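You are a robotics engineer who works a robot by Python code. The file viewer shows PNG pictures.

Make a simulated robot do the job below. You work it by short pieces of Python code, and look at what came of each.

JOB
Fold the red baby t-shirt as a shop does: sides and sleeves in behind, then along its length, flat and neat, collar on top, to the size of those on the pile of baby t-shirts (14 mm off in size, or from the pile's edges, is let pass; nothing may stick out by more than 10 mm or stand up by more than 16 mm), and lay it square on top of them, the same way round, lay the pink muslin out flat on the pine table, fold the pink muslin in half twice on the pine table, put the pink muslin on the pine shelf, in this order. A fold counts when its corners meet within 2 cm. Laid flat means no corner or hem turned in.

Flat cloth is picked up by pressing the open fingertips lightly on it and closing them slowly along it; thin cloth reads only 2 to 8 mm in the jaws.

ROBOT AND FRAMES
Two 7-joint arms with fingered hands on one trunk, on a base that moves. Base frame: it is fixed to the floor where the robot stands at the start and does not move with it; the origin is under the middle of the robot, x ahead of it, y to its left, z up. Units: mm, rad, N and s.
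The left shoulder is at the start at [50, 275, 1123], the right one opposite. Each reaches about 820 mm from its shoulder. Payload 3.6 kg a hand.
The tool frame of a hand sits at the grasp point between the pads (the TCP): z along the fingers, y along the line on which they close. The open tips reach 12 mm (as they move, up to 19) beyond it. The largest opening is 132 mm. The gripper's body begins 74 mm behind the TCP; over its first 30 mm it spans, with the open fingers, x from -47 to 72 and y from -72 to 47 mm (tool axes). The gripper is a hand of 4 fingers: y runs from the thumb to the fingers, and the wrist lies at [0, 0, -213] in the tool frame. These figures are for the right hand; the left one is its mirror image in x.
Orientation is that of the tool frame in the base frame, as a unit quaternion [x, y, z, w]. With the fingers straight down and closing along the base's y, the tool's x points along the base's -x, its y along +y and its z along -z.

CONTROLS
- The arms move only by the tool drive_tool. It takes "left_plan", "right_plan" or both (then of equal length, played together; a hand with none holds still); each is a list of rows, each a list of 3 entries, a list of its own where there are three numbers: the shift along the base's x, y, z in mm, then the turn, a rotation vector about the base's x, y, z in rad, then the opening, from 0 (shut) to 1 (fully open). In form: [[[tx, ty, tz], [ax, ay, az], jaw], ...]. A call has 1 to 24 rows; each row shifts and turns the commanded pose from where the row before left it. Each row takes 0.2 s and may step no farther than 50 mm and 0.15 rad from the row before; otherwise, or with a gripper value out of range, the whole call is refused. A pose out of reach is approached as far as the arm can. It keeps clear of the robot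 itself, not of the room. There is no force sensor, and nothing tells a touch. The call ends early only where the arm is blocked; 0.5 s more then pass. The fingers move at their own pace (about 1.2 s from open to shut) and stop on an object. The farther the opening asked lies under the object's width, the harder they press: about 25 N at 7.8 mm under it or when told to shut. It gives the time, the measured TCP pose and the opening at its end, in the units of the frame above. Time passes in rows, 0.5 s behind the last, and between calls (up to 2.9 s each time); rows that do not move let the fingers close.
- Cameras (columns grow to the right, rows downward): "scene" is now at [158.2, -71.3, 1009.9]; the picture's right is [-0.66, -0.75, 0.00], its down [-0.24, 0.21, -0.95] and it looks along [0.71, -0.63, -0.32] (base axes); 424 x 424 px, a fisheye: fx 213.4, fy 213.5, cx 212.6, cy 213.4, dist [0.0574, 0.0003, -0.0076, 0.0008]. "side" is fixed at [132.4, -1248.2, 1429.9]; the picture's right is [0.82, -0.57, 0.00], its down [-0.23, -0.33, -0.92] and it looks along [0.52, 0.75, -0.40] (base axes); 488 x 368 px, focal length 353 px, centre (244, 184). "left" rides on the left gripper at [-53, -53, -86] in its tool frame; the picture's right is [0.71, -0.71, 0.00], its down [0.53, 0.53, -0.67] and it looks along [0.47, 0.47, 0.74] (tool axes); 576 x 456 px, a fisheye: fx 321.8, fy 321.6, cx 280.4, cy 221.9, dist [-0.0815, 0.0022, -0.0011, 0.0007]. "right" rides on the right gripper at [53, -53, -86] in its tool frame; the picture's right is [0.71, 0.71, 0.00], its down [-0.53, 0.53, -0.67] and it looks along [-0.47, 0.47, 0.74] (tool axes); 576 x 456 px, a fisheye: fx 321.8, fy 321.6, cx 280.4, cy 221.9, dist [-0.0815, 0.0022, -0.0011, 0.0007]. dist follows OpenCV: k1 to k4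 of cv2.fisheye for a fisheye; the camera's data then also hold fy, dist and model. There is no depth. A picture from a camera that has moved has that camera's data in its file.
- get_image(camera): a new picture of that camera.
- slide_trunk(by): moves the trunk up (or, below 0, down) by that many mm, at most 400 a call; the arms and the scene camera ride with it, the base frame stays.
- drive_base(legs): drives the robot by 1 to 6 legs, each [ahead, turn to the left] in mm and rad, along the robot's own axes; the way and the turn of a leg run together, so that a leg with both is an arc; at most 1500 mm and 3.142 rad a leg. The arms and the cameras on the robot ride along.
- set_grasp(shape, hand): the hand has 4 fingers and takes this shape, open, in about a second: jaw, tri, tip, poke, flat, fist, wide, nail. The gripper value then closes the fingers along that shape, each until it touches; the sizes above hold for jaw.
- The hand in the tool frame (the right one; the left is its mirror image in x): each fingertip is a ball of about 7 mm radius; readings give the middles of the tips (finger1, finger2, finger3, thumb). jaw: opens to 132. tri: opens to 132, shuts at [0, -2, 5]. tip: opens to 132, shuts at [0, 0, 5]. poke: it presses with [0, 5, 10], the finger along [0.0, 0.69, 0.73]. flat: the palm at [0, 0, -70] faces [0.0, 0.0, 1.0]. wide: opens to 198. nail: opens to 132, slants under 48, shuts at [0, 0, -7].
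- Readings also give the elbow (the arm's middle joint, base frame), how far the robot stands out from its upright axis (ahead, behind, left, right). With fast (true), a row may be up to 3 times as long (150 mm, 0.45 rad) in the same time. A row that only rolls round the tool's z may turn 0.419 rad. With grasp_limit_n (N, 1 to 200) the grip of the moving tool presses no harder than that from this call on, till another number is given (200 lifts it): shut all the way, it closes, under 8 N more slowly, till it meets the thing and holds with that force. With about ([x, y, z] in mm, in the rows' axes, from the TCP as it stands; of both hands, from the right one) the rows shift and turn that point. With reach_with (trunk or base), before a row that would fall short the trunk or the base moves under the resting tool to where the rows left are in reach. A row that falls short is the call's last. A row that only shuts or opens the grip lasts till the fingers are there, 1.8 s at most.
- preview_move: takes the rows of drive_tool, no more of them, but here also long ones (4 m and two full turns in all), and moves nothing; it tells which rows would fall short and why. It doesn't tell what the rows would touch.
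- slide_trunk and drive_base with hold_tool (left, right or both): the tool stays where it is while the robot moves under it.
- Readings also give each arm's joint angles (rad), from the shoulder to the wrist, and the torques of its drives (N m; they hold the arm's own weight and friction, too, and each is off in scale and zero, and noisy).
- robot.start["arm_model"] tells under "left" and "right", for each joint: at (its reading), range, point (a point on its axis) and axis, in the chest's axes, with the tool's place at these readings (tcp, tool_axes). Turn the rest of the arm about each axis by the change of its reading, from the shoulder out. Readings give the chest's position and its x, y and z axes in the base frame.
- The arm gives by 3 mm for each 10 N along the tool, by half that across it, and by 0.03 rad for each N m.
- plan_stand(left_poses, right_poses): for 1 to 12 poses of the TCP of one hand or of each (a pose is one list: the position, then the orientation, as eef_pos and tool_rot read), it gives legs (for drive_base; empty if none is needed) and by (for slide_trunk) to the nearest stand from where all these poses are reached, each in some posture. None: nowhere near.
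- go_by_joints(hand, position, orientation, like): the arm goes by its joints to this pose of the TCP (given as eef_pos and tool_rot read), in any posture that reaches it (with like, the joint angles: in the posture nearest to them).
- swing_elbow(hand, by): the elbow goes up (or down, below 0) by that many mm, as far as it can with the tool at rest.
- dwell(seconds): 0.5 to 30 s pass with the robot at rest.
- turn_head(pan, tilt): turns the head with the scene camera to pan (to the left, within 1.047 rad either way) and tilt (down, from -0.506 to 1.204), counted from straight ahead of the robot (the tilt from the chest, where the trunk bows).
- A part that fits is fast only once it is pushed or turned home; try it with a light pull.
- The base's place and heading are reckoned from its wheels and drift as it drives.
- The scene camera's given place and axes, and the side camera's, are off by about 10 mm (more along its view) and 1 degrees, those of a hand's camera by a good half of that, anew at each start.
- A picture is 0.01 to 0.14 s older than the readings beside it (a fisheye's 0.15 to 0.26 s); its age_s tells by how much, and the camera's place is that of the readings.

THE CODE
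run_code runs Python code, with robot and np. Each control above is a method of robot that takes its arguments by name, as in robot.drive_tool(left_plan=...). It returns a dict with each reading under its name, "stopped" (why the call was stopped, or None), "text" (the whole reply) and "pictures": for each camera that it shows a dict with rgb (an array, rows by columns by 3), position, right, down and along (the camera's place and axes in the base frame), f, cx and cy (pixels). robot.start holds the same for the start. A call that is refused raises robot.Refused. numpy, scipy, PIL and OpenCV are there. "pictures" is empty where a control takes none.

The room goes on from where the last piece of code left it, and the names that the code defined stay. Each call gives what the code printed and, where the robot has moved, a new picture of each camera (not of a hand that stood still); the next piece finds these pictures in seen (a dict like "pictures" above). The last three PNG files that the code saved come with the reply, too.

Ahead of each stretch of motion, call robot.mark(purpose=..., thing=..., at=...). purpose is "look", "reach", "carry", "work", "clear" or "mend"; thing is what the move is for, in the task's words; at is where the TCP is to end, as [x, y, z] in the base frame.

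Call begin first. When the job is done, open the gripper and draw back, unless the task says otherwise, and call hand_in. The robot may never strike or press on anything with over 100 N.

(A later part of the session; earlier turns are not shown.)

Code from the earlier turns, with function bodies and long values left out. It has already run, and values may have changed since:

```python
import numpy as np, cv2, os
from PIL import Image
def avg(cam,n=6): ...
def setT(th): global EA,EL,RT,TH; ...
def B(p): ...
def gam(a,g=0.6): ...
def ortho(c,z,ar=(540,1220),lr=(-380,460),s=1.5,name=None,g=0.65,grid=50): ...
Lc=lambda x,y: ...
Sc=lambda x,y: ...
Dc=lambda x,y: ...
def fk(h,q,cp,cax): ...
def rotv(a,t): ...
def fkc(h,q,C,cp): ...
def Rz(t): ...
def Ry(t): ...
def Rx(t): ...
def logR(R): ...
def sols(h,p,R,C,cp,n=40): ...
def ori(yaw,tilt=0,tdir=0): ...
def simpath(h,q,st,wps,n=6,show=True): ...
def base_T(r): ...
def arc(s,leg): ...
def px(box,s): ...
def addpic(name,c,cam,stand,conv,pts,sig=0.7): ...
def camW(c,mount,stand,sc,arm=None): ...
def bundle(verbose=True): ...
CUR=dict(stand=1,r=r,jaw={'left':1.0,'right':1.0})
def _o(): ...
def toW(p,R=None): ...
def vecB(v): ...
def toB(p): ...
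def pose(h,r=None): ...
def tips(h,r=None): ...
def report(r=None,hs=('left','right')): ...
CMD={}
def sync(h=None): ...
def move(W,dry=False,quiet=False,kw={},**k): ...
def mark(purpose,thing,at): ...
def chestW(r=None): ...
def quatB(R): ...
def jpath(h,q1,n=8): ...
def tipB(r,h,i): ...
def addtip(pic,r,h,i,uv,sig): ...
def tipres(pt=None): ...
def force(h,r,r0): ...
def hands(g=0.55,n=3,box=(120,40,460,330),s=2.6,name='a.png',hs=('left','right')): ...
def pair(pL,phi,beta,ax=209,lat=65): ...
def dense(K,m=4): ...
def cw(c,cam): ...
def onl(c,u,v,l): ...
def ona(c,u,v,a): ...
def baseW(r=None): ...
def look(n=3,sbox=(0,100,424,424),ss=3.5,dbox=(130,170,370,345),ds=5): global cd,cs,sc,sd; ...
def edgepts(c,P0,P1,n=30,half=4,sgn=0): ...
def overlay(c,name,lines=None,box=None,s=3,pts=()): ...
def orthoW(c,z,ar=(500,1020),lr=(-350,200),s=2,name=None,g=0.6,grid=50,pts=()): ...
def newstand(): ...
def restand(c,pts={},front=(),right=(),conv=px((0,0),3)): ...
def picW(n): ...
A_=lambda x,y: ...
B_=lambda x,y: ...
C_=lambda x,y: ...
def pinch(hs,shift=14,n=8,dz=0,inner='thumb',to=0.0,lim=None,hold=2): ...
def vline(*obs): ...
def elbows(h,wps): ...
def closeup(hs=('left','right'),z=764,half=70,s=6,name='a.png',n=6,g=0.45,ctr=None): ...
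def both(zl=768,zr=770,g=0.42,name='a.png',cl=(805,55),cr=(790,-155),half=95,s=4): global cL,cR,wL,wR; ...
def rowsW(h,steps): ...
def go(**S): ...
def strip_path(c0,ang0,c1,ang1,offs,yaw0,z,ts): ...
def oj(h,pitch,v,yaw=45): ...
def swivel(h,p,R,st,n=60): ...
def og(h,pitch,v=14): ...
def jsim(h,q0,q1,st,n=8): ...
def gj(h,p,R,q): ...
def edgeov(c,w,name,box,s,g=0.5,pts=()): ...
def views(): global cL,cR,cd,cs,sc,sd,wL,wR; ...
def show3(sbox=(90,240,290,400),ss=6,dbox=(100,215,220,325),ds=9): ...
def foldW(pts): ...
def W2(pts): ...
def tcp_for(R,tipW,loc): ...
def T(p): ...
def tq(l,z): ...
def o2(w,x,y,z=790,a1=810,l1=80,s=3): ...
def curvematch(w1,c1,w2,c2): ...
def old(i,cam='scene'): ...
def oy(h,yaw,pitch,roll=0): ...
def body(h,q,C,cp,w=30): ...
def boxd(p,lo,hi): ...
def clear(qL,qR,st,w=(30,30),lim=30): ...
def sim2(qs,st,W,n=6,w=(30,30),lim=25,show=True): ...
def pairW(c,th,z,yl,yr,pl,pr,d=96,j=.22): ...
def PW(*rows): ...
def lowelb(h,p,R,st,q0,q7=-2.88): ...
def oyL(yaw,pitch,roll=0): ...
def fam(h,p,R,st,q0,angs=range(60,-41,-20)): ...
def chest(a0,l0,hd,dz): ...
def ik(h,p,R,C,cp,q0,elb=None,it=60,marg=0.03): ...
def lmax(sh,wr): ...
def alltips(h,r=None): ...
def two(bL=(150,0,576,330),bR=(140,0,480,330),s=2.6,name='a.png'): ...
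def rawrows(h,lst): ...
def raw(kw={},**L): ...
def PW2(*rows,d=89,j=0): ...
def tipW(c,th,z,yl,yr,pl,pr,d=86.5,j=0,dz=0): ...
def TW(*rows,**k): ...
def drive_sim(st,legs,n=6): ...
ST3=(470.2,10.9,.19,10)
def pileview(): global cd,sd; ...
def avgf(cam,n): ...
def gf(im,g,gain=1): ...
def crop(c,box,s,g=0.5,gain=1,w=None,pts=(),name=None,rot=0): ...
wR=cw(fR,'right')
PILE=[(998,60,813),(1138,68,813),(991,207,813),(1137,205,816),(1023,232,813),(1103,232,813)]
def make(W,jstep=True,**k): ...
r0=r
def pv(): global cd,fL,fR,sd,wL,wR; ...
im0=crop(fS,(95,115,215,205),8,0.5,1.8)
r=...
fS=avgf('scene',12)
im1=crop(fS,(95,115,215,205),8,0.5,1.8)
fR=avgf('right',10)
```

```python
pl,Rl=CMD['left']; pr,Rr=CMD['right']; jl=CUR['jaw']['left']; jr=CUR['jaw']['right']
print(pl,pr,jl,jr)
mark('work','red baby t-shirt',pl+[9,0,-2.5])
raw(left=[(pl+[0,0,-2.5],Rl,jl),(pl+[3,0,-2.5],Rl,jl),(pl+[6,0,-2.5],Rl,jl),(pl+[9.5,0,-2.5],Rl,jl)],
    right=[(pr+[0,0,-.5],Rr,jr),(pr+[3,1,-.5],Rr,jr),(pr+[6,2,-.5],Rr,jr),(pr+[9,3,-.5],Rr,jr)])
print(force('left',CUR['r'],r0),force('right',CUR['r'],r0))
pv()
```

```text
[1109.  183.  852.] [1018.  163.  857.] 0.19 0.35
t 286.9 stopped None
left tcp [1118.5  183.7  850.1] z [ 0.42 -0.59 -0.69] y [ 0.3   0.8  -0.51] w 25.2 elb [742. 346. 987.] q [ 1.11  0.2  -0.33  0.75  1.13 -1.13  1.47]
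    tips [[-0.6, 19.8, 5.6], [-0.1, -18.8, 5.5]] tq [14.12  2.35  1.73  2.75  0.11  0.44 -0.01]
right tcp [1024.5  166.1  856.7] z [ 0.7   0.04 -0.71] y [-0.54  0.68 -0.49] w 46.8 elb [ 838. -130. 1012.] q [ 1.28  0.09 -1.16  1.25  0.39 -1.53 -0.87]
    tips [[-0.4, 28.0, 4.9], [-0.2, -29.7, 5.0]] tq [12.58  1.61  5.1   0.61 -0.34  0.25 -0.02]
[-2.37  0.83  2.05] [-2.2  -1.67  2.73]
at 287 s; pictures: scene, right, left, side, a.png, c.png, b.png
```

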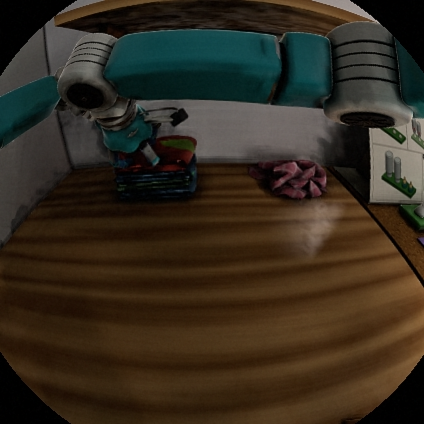

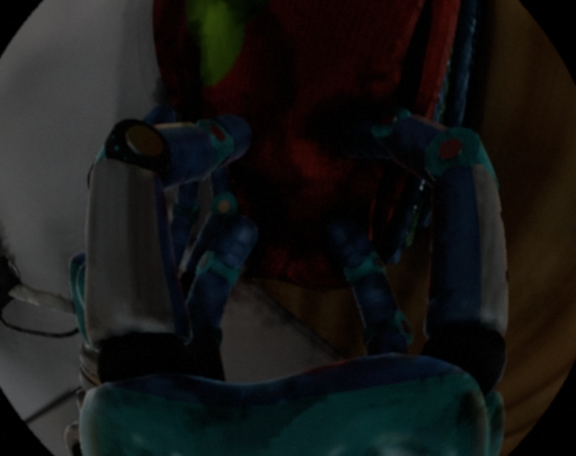

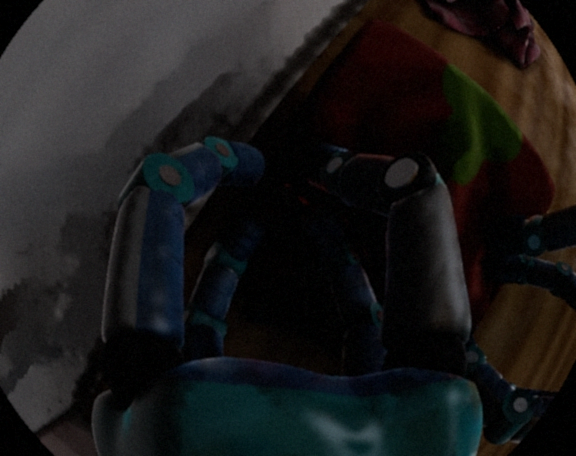

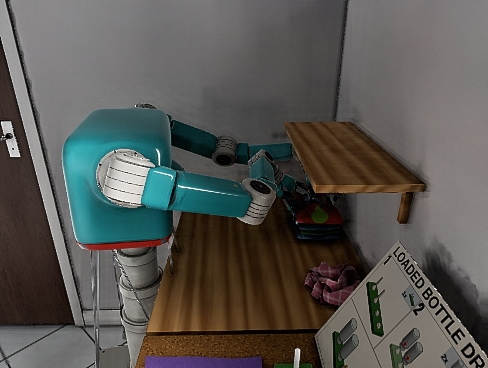

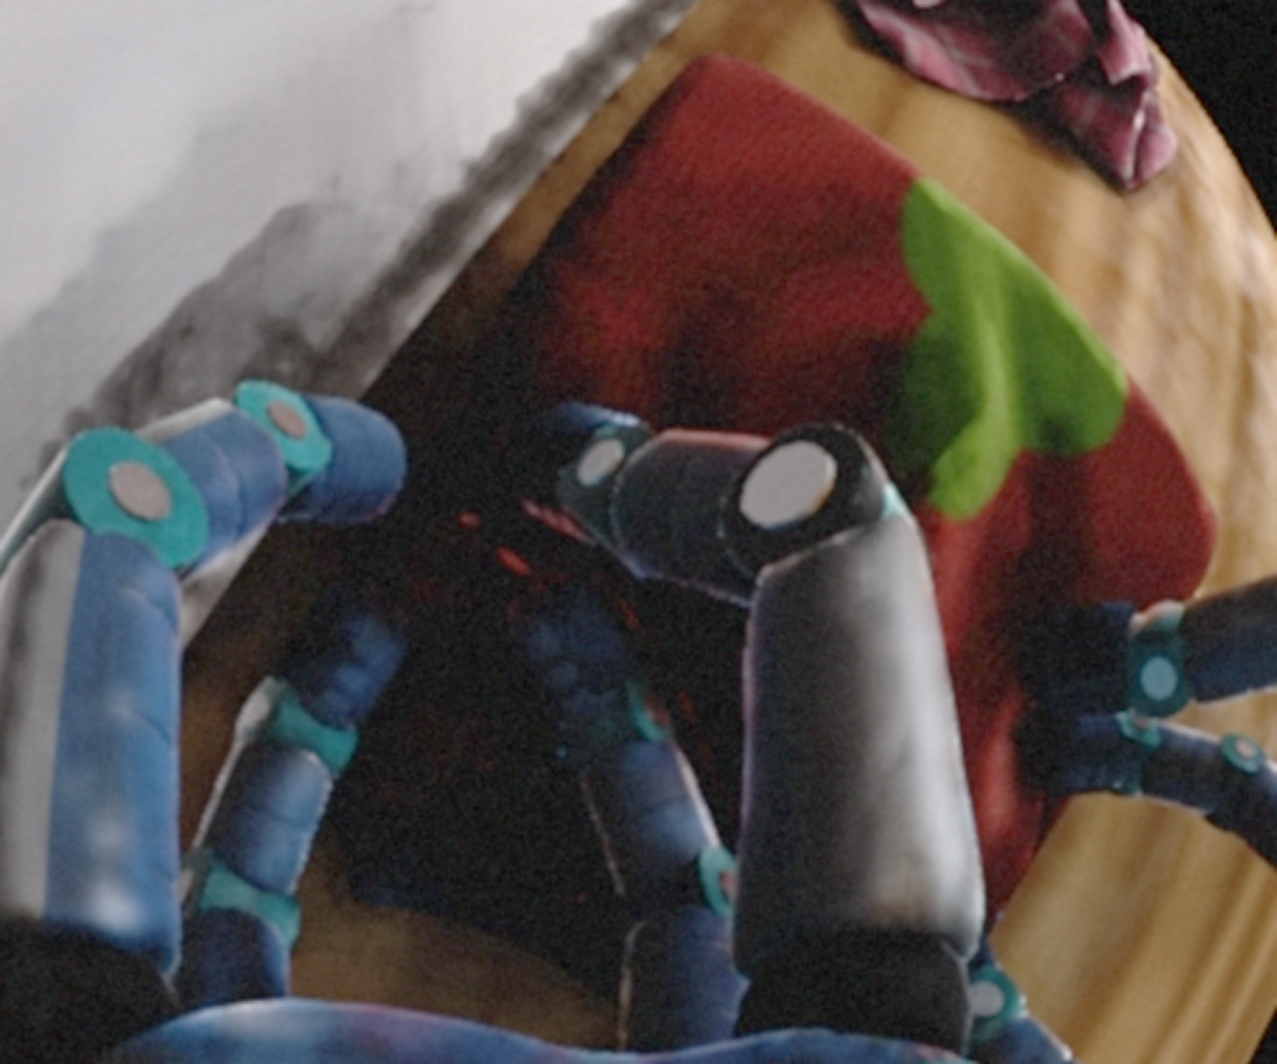

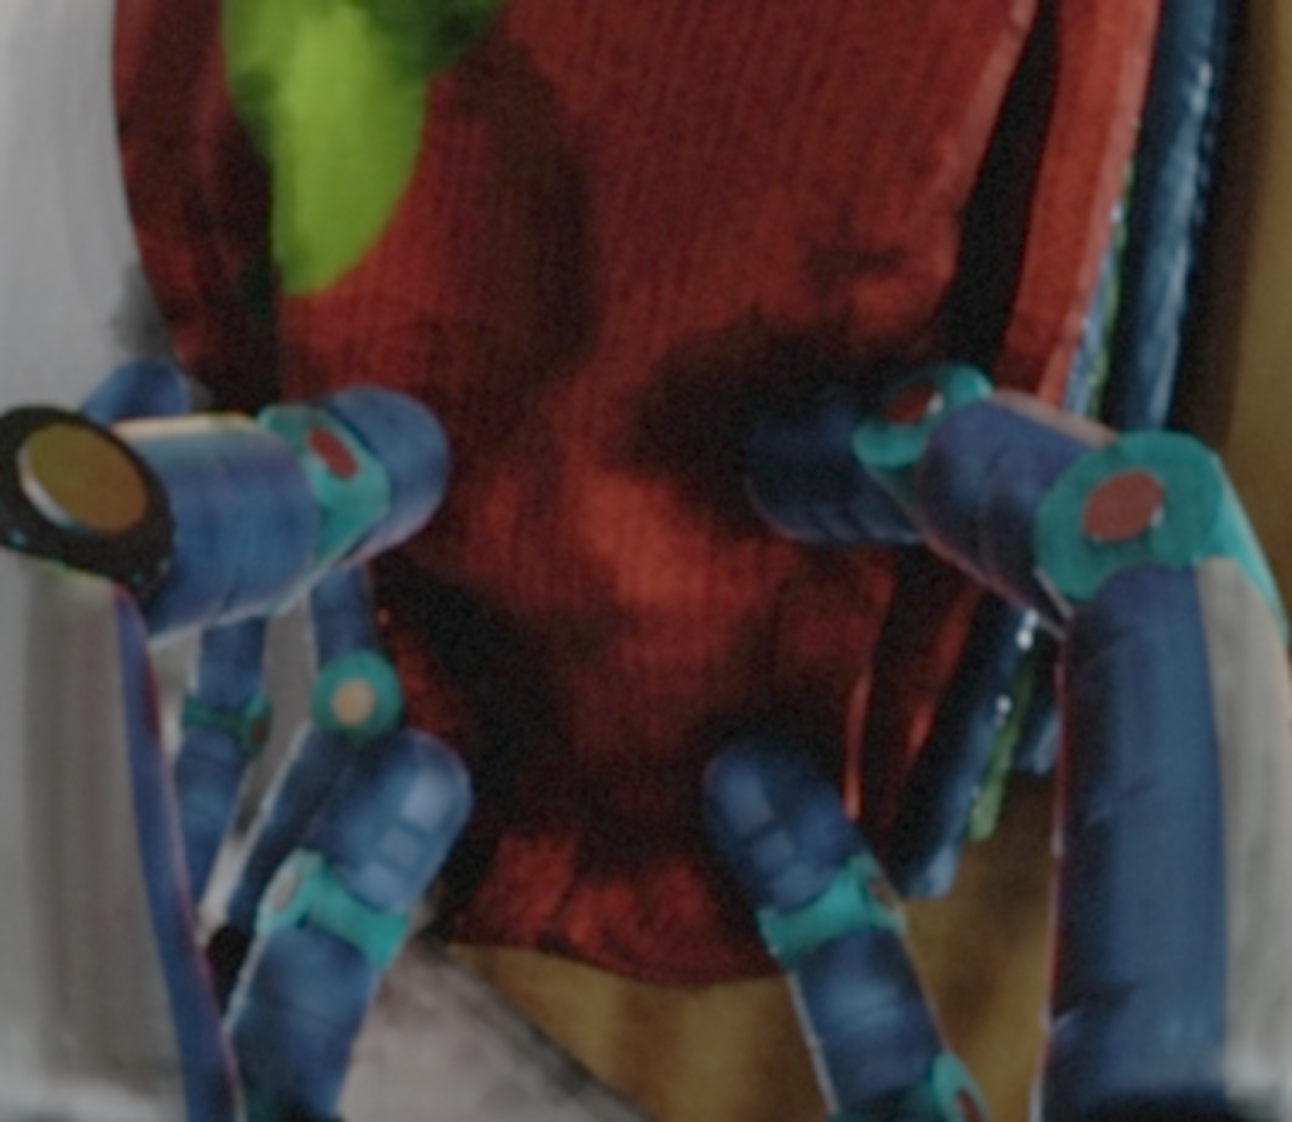

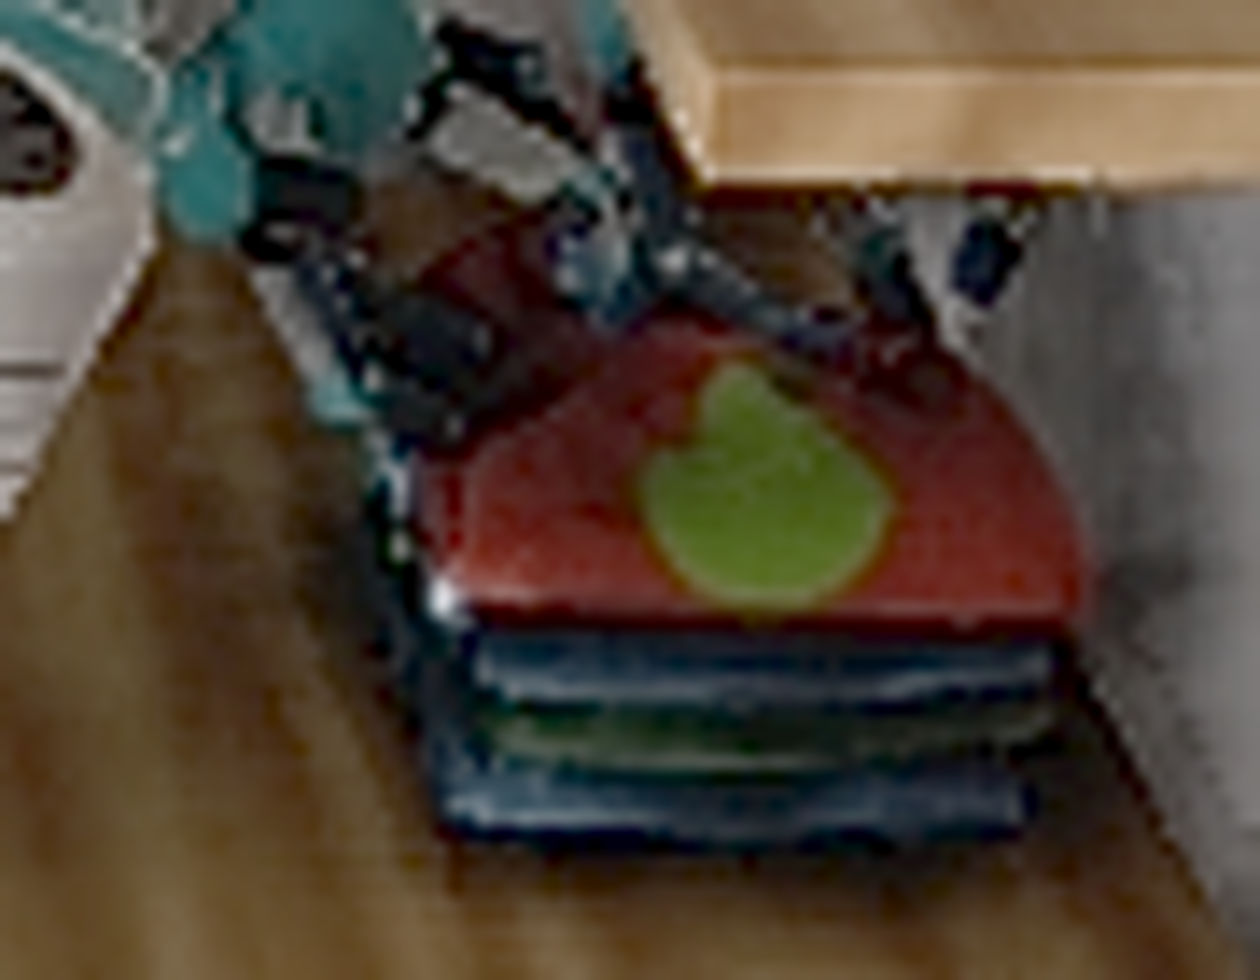

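```python
qs={h:np.array(CUR['r'][h+'_joint angles']) for h in ('left','right')}
pl,Rl=CMD['left']; pr,Rr=CMD['right']
W={'left':[(pl+[0,0,12],Rl,.19),(pl+[-8,-8,34],oy('left',-52,38),.19),(pl+[-60,-30,50],oy('left',-40,35),.19),(pl+[-150,-40,50],oy('left',-25,35),.19)],
   'right':[(pr+[0,0,12],Rr,.35),(pr+[-10,-10,34],Rr,.35),(pr+[-50,-60,50],Rr,.35),(pr+[-110,-150,50],Rr,.35)]}
sim2(qs,ST3,W);
```

```text
l [1118.  183.  862.] err 0 elb [742. 346. 990.] wr [1028.  312. 1008.] [ 1.1   0.21 -0.32  0.77  1.14 -1.15  1.48]
r [1027.  166.  869.] err 0 elb [ 836. -129. 1020.] wr [ 875.  158. 1021.] [ 1.3   0.07 -1.15  1.23  0.4  -1.53 -0.88]
      {'Lfing-Rfing': 14, 'Lhand-Rfing': 15, 'Lfing-pile': 23, 'Rfing-pile': 24}
l [1110.  175.  884.] err 0 elb [726. 359. 965.] wr [1006.  308. 1016.] [ 1.01  0.23 -0.31  0.99  1.11 -1.12  1.62]
r [1017.  156.  891.] err 0 elb [ 844. -140. 1026.] wr [ 865.  148. 1043.] [ 1.31  0.12 -1.13  1.34  0.42 -1.61 -0.87]
      {'Lhand-Rfing': 13, 'Lfing-Rfing': 14}
l [1058.  153.  900.] err 0 elb [680. 370. 907.] wr [ 924.  266. 1023.] [ 0.78  0.24 -0.37  1.51  0.78 -1.13  2.13]
r [977. 106. 907.] err 0 elb [ 855. -187. 1017.] wr [ 825.   98. 1058.] [ 1.24  0.26 -1.12  1.7   0.43 -1.8  -0.81]
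      {'Lhand-Rfing': 13, 'Lfing-Rfing': 17}
l [968. 143. 899.] err 0 elb [619. 356. 853.] wr [ 809.  218. 1023.] [ 0.55  0.19 -0.47  2.    0.33 -1.35  2.55]
r [917.  16. 907.] err 0 elb [ 862. -261. 1014.] wr [ 765.    8. 1058.] [ 1.17  0.48 -1.18  2.16  0.49 -1.98 -0.64]
      {}
at 287 s; pictures: none, as the robot has not moved
```

```python
mark('clear','red baby t-shirt',pl+[-8,-8,34])
move({'left':[(pl+[0,0,12],Rl,None),(pl+[-8,-8,34],oy('left',-52,38),None)],
      'right':[(pr+[0,0,12],Rr,None),(pr+[-20,-25,38],Rr,None)]},step=10)
pv()
```

```text
t 289.5 stopped None
left tcp [1111.4  175.2  883.7] z [ 0.48 -0.62 -0.62] y [ 0.29  0.78 -0.55] w 24.6 elb [728. 363. 967.] q [ 1.03  0.24 -0.34  1.    1.12 -1.12  1.64]
    tips [[0.8, 19.4, 5.3], [-0.1, -18.8, 5.5]] tq [14.42  2.16  2.34  3.52  0.23  0.38 -0.01]
right tcp [1006.3  140.9  894.5] z [ 0.7   0.04 -0.71] y [-0.54  0.68 -0.49] w 46.8 elb [ 852. -156. 1020.] q [ 1.29  0.18 -1.12  1.48  0.42 -1.68 -0.85]
    tips [[-1.0, 29.8, 5.7], [-0.2, -29.7, 5.0]] tq [14.07  1.24  6.12  1.08 -0.45  0.18 -0.04]
at 290 s; pictures: scene, right, left, side, a.png, c.png, b.png
```

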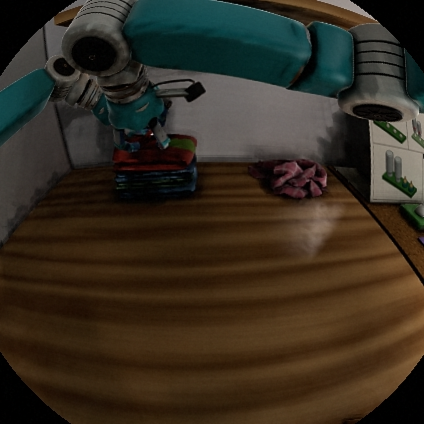

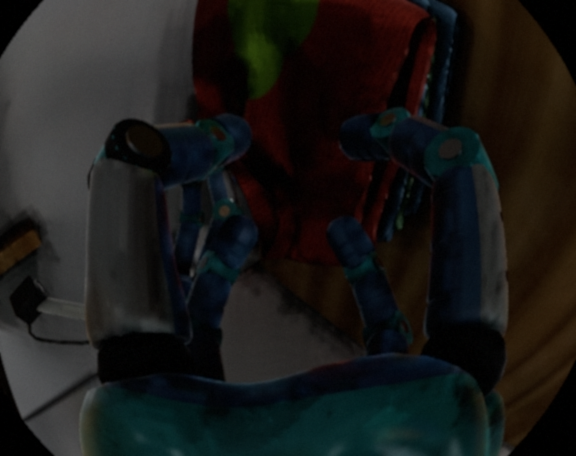

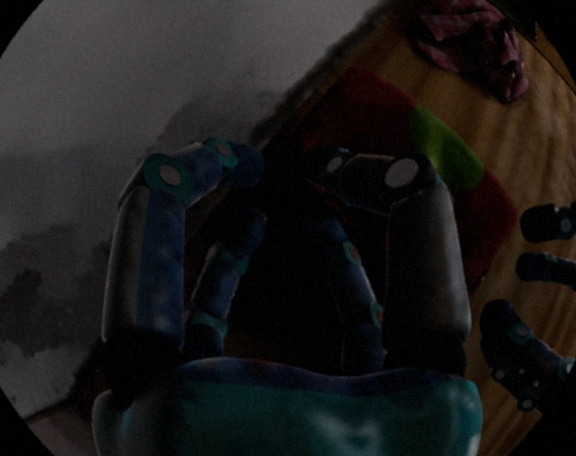

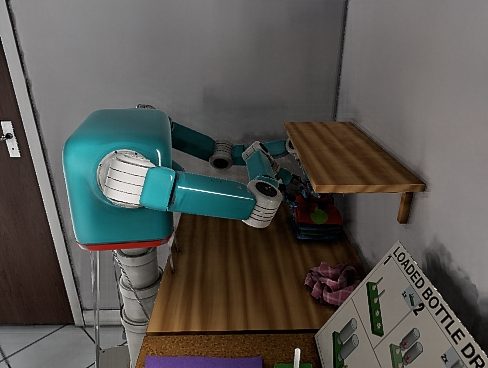

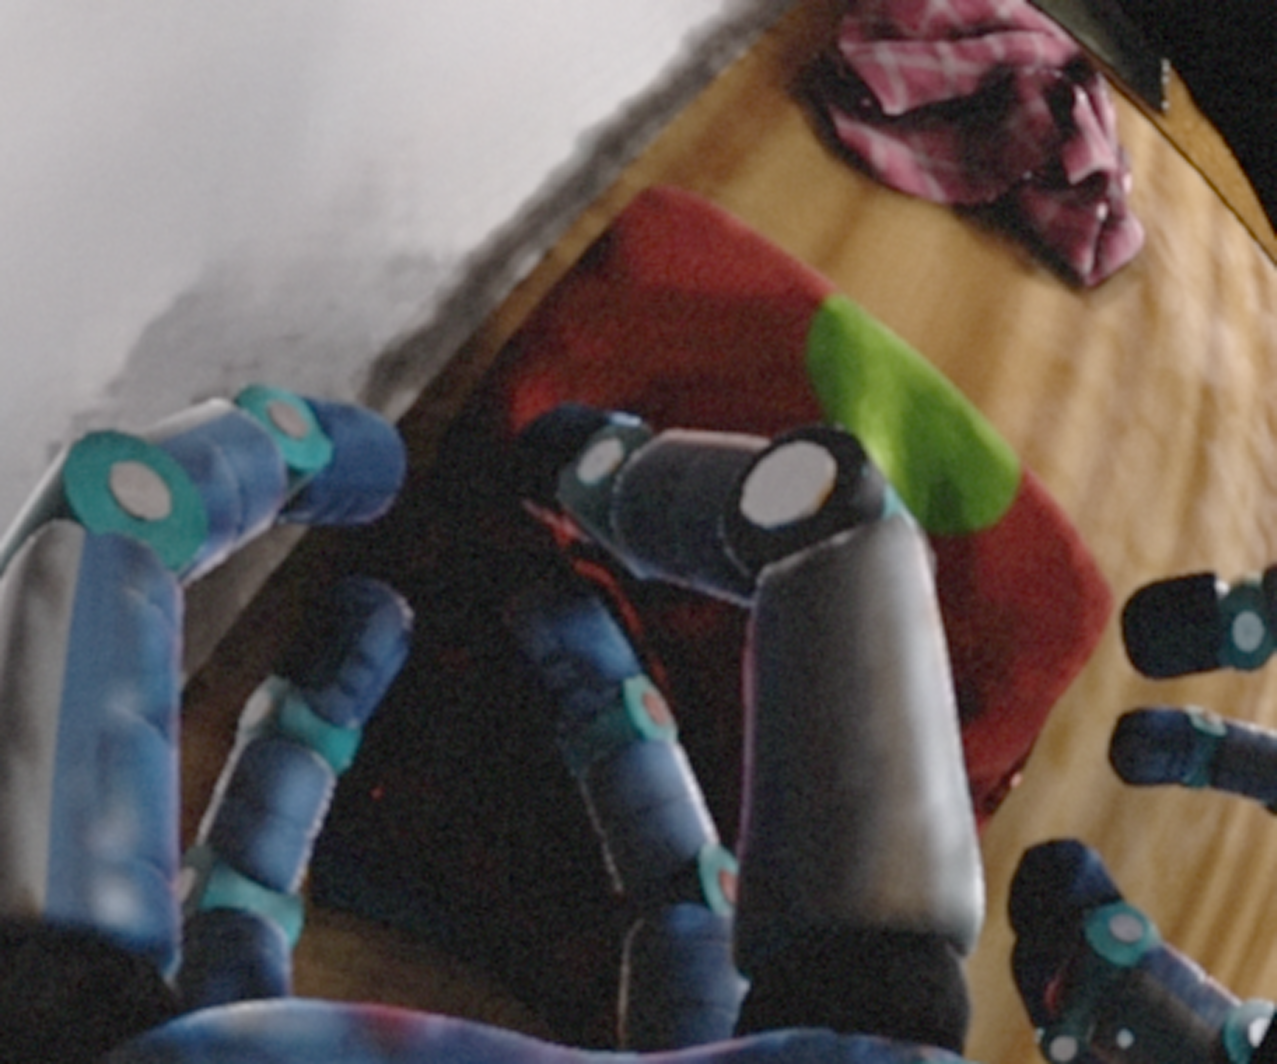

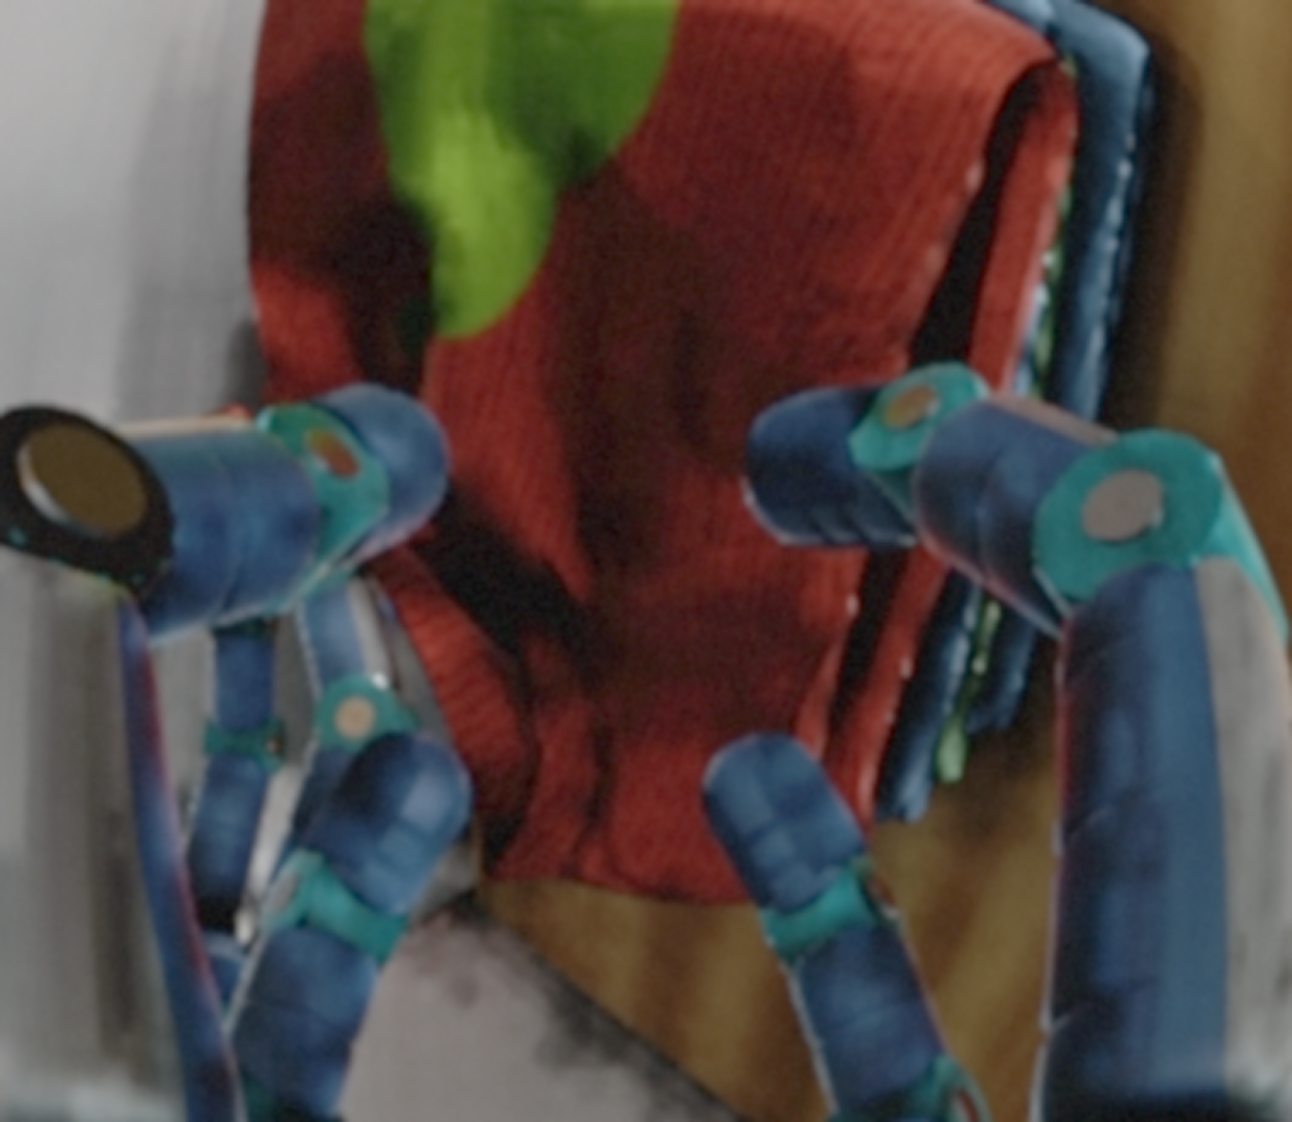

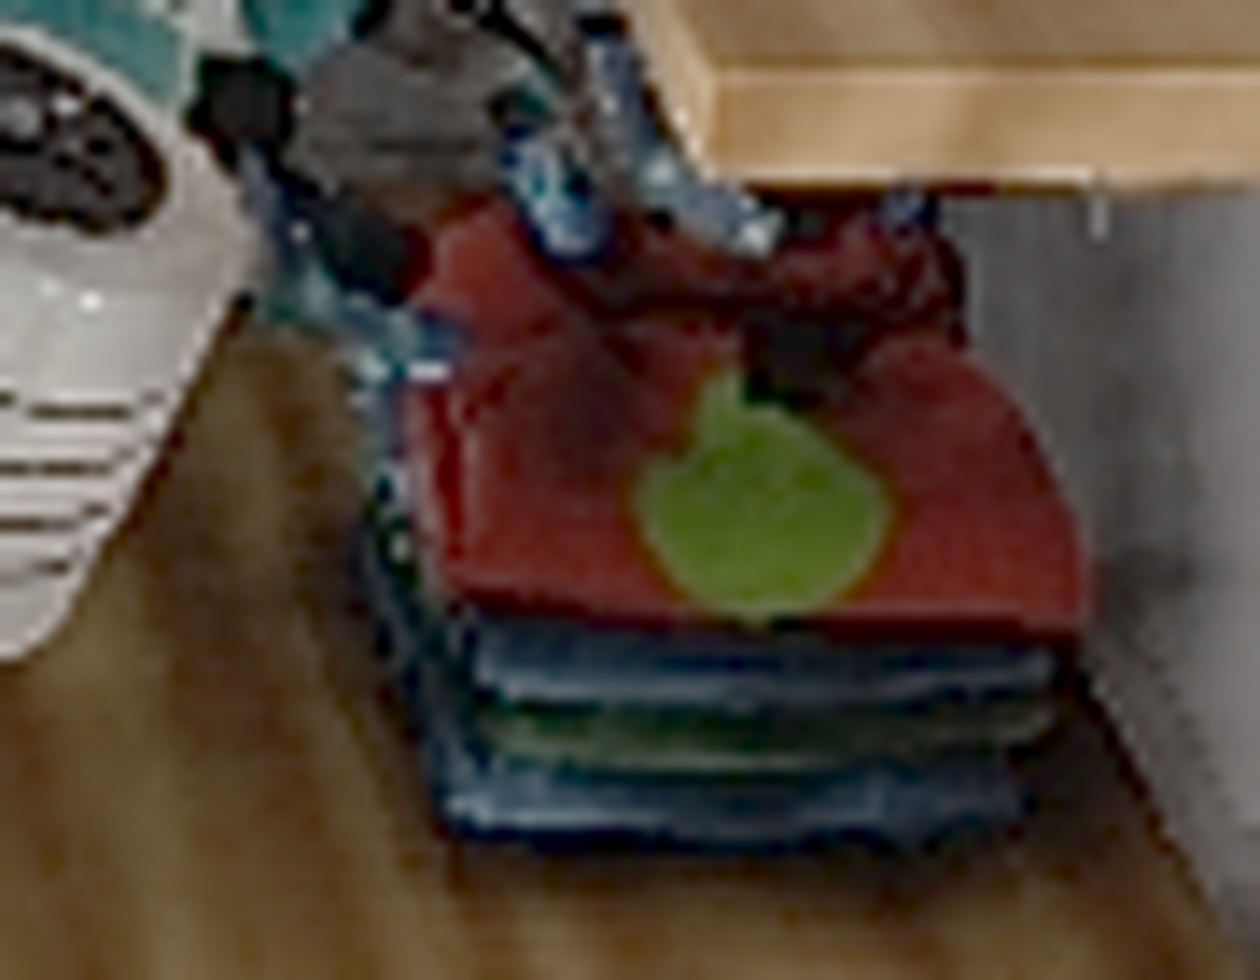

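```python
fL=avgf('left',40); fR=avgf('right',20); fS=avgf('scene',20); cs=cw(fS,'scene')
tl=alltips('left'); print(np.round(tl))
crop(fL,(200,110,420,330),5.5,0.4,5,name='a.png')
crop(fR,(150,60,330,290),5.5,0.45,2,w=wR,pts=tl,name='c.png')
crop(fS,(95,95,215,205),10,0.5,1.6,w=cs,pts=tl,name='b.png');
```

```text
[[1130.  174.  891.]
 [1119.  187.  869.]
 [1099.  169.  869.]
 [1109.  157.  891.]]
at 290 s; pictures: a.png, c.png, b.png
```

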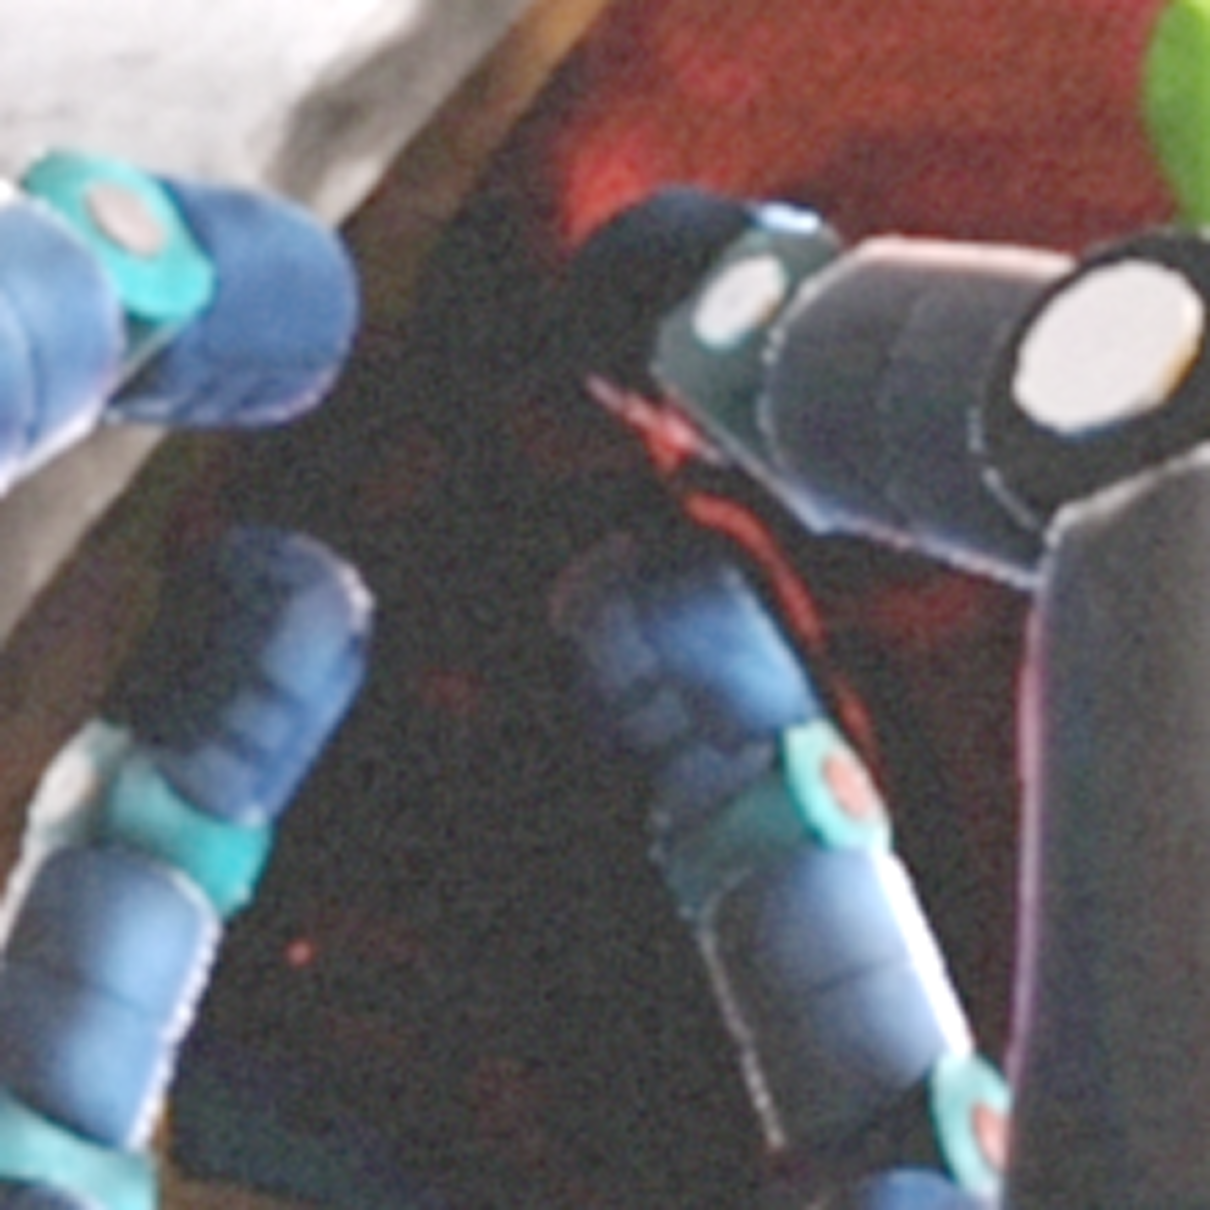

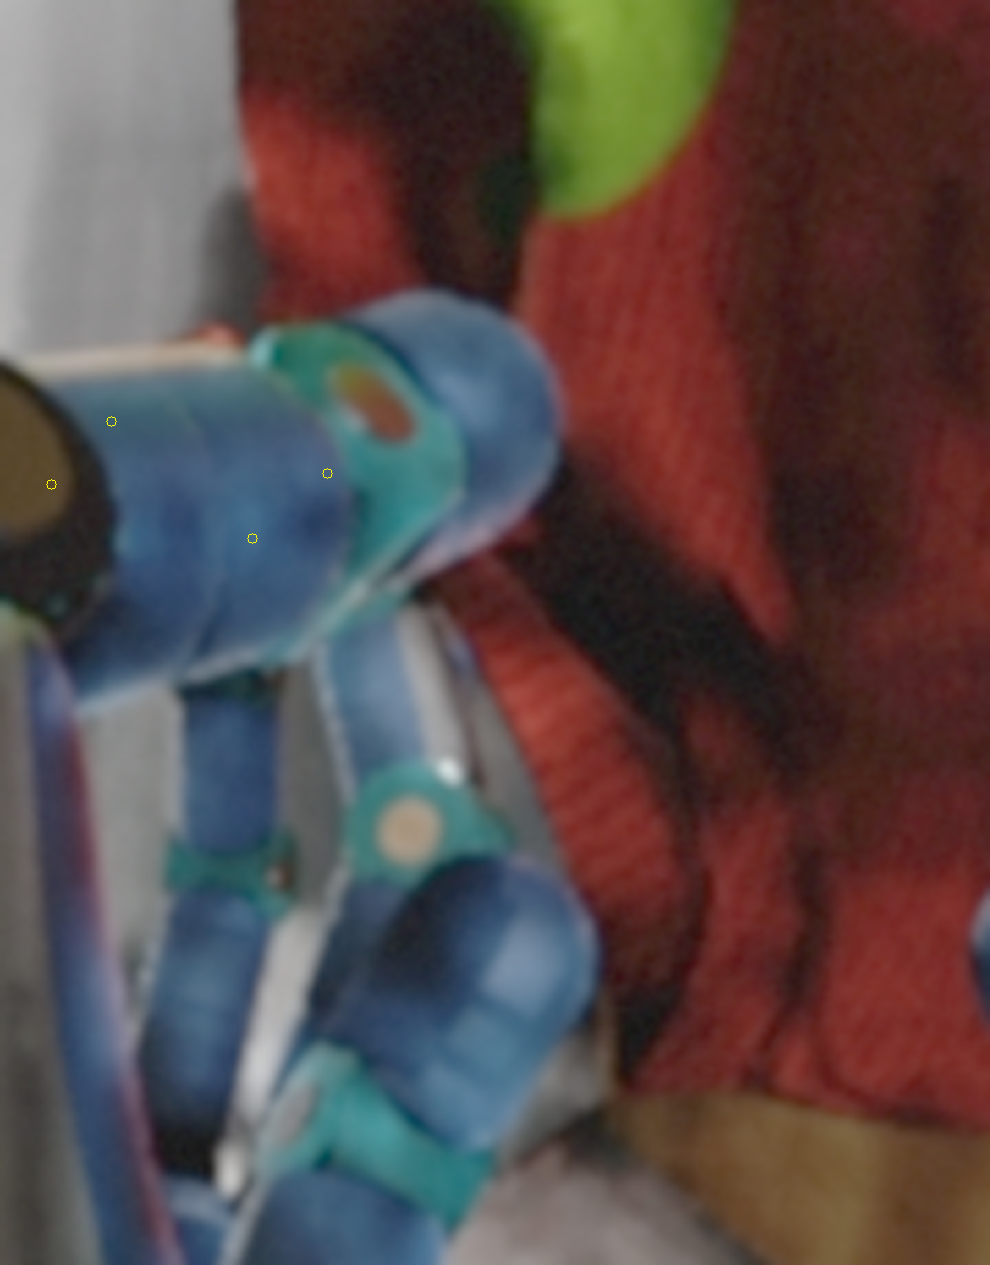

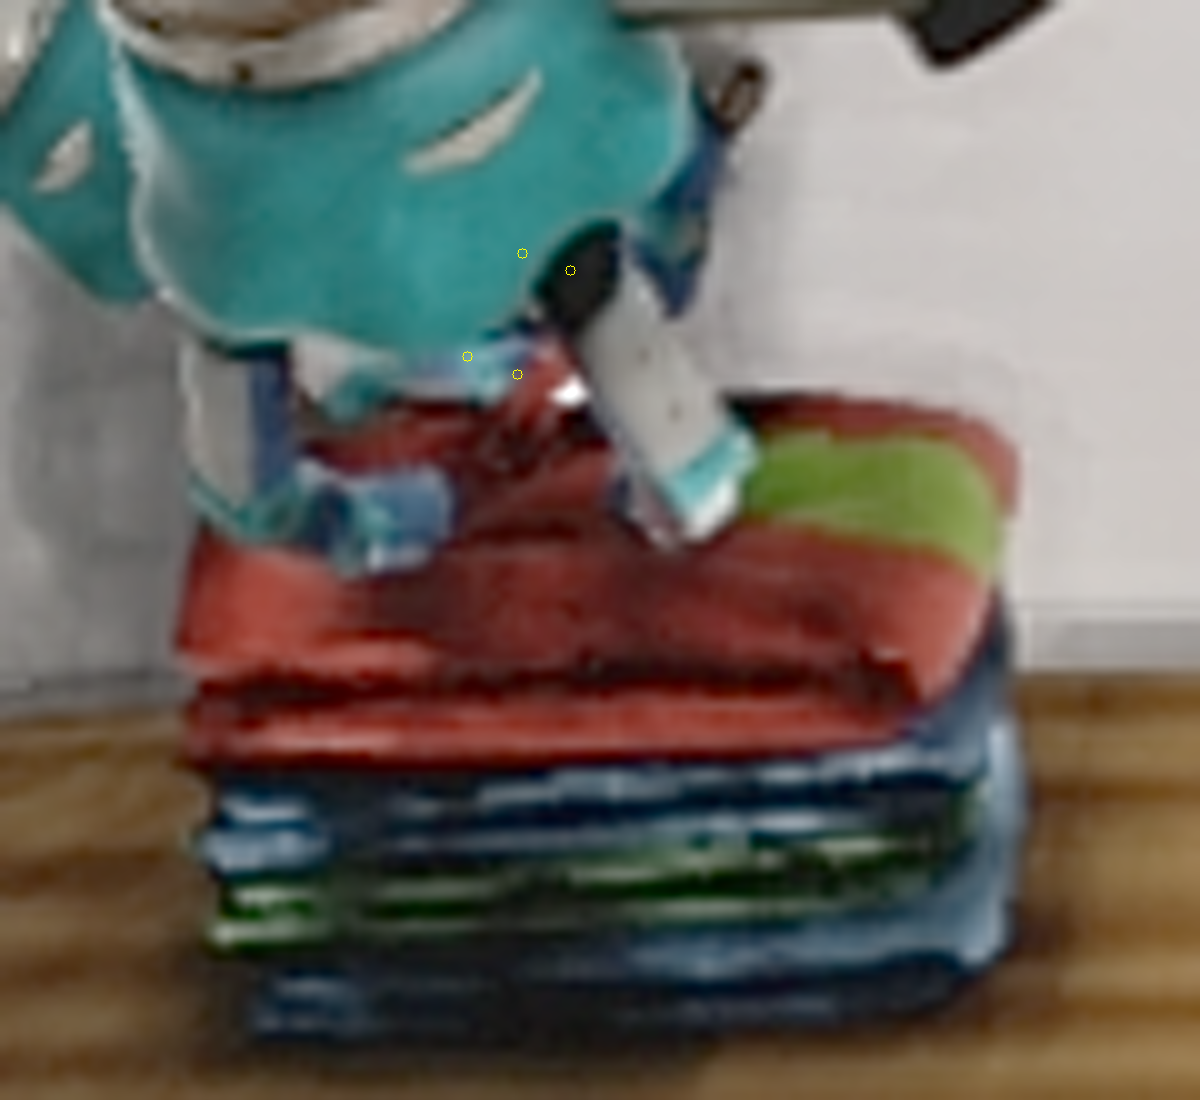

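```python
qs={h:np.array(CUR['r'][h+'_joint angles']) for h in ('left','right')}
for yaw,pit,p,j in [(3,45,(1075,150,853),.25),(25,45,(1082,145,853),.25),(40,45,(1090,140,853),.25),(25,40,(1082,145,855),.25)]:
    R=oy('right',yaw,pit); rad=7+66*j
    print(yaw,pit,[ (np.array(p)+R@np.array(t)).round() for t in ((rad,0,5),(0,rad,5))])
    sim2(qs,ST3,{'left':[(pl+[0,0,14],Rl,.19),(pl+[0,0,6],Rl,.19)],'right':[(np.array(p)+[-5,-5,25],R,j),(p,R,j)]})
```

```text
3 45 [array([1068.,  133.,  838.]), array([1066.,  166.,  838.])]
l [1118.  183.  864.] err 0 elb [742. 349. 992.] wr [1028.  312. 1010.] [ 1.11  0.22 -0.35  0.77  1.17 -1.14  1.49]
r [1070.  145.  878.] err 0 elb [ 846. -143. 1029.] wr [ 918.  137. 1030.] [ 1.32  0.13 -1.12  1.17  0.43 -1.45 -0.96]
      {'Lhand-Rfing': 14, 'Lfing-Rfing': -3}
l [1118.  183.  856.] err 0 elb [741. 347. 990.] wr [1028.  312. 1002.] [ 1.1   0.22 -0.35  0.75  1.17 -1.13  1.47]
r [1075.  150.  853.] err 0 elb [ 839. -134. 1020.] wr [ 923.  142. 1005.] [ 1.3   0.09 -1.14  1.08  0.41 -1.38 -0.96]
      {'Lfing-Rfing': -3, 'Lhand-Rfing': 13, 'Lfing-pile': 18, 'Rfing-pile': 14}
25 45 [array([1082.,  126.,  838.]), array([1068.,  157.,  838.])]
l [1118.  183.  864.] err 0 elb [742. 349. 992.] wr [1028.  312. 1010.] [ 1.11  0.22 -0.35  0.77  1.17 -1.14  1.49]
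r [1077.  140.  878.] err 0 elb [ 862. -203. 1027.] wr [ 939.   76. 1030.] [ 1.26  0.32 -1.13  1.35  0.56 -1.19 -1.27]
      {'Lhand-Rfing': 22, 'Lfing-Rfing': 1, 'Rfore-shelf': 23, 'Rhand-shelf': 24}
l [1118.  183.  856.] err 0 elb [741. 347. 990.] wr [1028.  312. 1002.] [ 1.1   0.22 -0.35  0.75  1.17 -1.13  1.47]
r [1082.  145.  853.] err 0 elb [ 857. -195. 1017.] wr [ 944.   81. 1005.] [ 1.24  0.28 -1.15  1.27  0.53 -1.13 -1.27]
      {'Lfing-Rfing': 2, 'Lhand-Rfing': 21, 'Lfing-pile': 18, 'Rfing-pile': 14}
40 45 [array([1094.,  122.,  838.]), array([1073.,  147.,  838.])]
l [1118.  183.  864.] err 0 elb [742. 349. 992.] wr [1028.  312. 1010.] [ 1.11  0.22 -0.35  0.77  1.17 -1.14  1.49]
r [1085.  135.  878.] err 0 elb [ 868. -234. 1033.] wr [ 968.   38. 1030.] [ 1.25  0.42 -1.13  1.36  0.75 -0.97 -1.58]
      {'Lfing-Rfing': 0, 'Rfore-shelf': 20, 'Rhand-shelf': 22}
l [1118.  183.  856.] err 0 elb [741. 347. 990.] wr [1028.  312. 1002.] [ 1.1   0.22 -0.35  0.75  1.17 -1.13  1.47]
r [1090.  140.  853.] err 0 elb [ 863. -225. 1022.] wr [ 973.   43. 1005.] [ 1.23  0.38 -1.15  1.28  0.73 -0.91 -1.6 ]
      {'Lfing-Rfing': 1, 'Lfing-pile': 18, 'Rfing-pile': 14}
25 40 [array([1083.,  127.,  839.]), array([1069.,  157.,  839.])]
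l [1118.  183.  864.] err 0 elb [742. 349. 992.] wr [1028.  312. 1010.] [ 1.11  0.22 -0.35  0.77  1.17 -1.14  1.49]
r [1077.  140.  880.] err 0 elb [ 862. -211. 1023.] wr [ 928.   71. 1018.] [ 1.24  0.34 -1.16  1.41  0.45 -1.16 -1.19]
      {'Lfing-Rfing': 1, 'Lhand-Rfing': 23}
l [1118.  183.  856.] err 0 elb [741. 347. 990.] wr [1028.  312. 1002.] [ 1.1   0.22 -0.35  0.75  1.17 -1.13  1.47]
r [1082.  145.  855.] err 0 elb [ 857. -203. 1012.] wr [933.  76. 993.] [ 1.22  0.31 -1.19  1.33  0.42 -1.1  -1.18]
      {'Lfing-Rfing': 3, 'Lhand-Rfing': 22, 'Lfing-pile': 18, 'Rfing-pile': 16}
at 290 s; pictures: none, as the robot has not moved
```

```python
Rp=oy('right',10,45)
W={'left':[(pl+[2,0,17],Rl,.19),(pl+[2,0,17],Rl,.36)],'right':[((1058,138,880),Rp,.25),((1058,138,880),Rp,.25)]}
sim2(qs,ST3,W)
mark('mend','red baby t-shirt',pl+[2,0,17])
move({'left':[(pl+[2,0,17],Rl,None)],'right':[((1058,138,880),Rp,.25)]},step=15)
raw(left=[(pl+[2,0,17],Rl,.36)])
pv()
```

```text
l [1120.  183.  867.] err 0 elb [744. 348. 995.] wr [1030.  312. 1013.] [ 1.12  0.22 -0.35  0.75  1.17 -1.14  1.49]
r [1058.  138.  880.] err 0 elb [ 854. -172. 1024.] wr [ 908.  112. 1032.] [ 1.28  0.22 -1.13  1.33  0.45 -1.43 -1.02]
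      {'Lfing-Rfing': 14, 'Lhand-Rfing': 25}
l [1120.  183.  867.] err 0 elb [744. 348. 995.] wr [1030.  312. 1013.] [ 1.12  0.22 -0.35  0.75  1.17 -1.14  1.49]
r [1058.  138.  880.] err 0 elb [ 854. -172. 1024.] wr [ 908.  112. 1032.] [ 1.28  0.22 -1.13  1.33  0.45 -1.43 -1.02]
      {'Lfing-Rfing': 14, 'Lfing-pile': 24, 'Lhand-Rfing': 25}
t 291.1 stopped None
left tcp [1121.   183.4  866.5] z [ 0.42 -0.6  -0.68] y [ 0.3   0.8  -0.51] w 24.6 elb [744. 350. 992.] q [ 1.13  0.22 -0.35  0.78  1.16 -1.15  1.51]
    tips [[0.8, 19.4, 5.3], [-0.1, -18.8, 5.5]] tq [14.78  3.28  2.19  3.52  0.28  0.31  0.08]
right tcp [1057.5  137.9  880.1] z [ 0.7   0.12 -0.71] y [-0.61  0.61 -0.5 ] w 32.4 elb [ 857. -173. 1022.] q [ 1.28  0.24 -1.12  1.36  0.45 -1.44 -1.02]
    tips [[-0.2, 23.4, 5.2], [0.3, -24.2, 4.8]] tq [14.06  1.81  6.08  1.32 -0.48  0.16 -0.03]
t 291.9 stopped None
left tcp [1120.9  183.6  866.4] z [ 0.42 -0.6  -0.68] y [ 0.3   0.8  -0.51] w 46.2 elb [744. 350. 992.] q [ 1.13  0.22 -0.35  0.78  1.15 -1.15  1.51]
    tips [[-0.3, 29.6, 4.3], [-0.2, -29.9, 5.2]] tq [15.17  3.03  2.32  3.41  0.27  0.27  0.03]
at 292 s; pictures: scene, right, left, side, a.png, c.png, b.png
```

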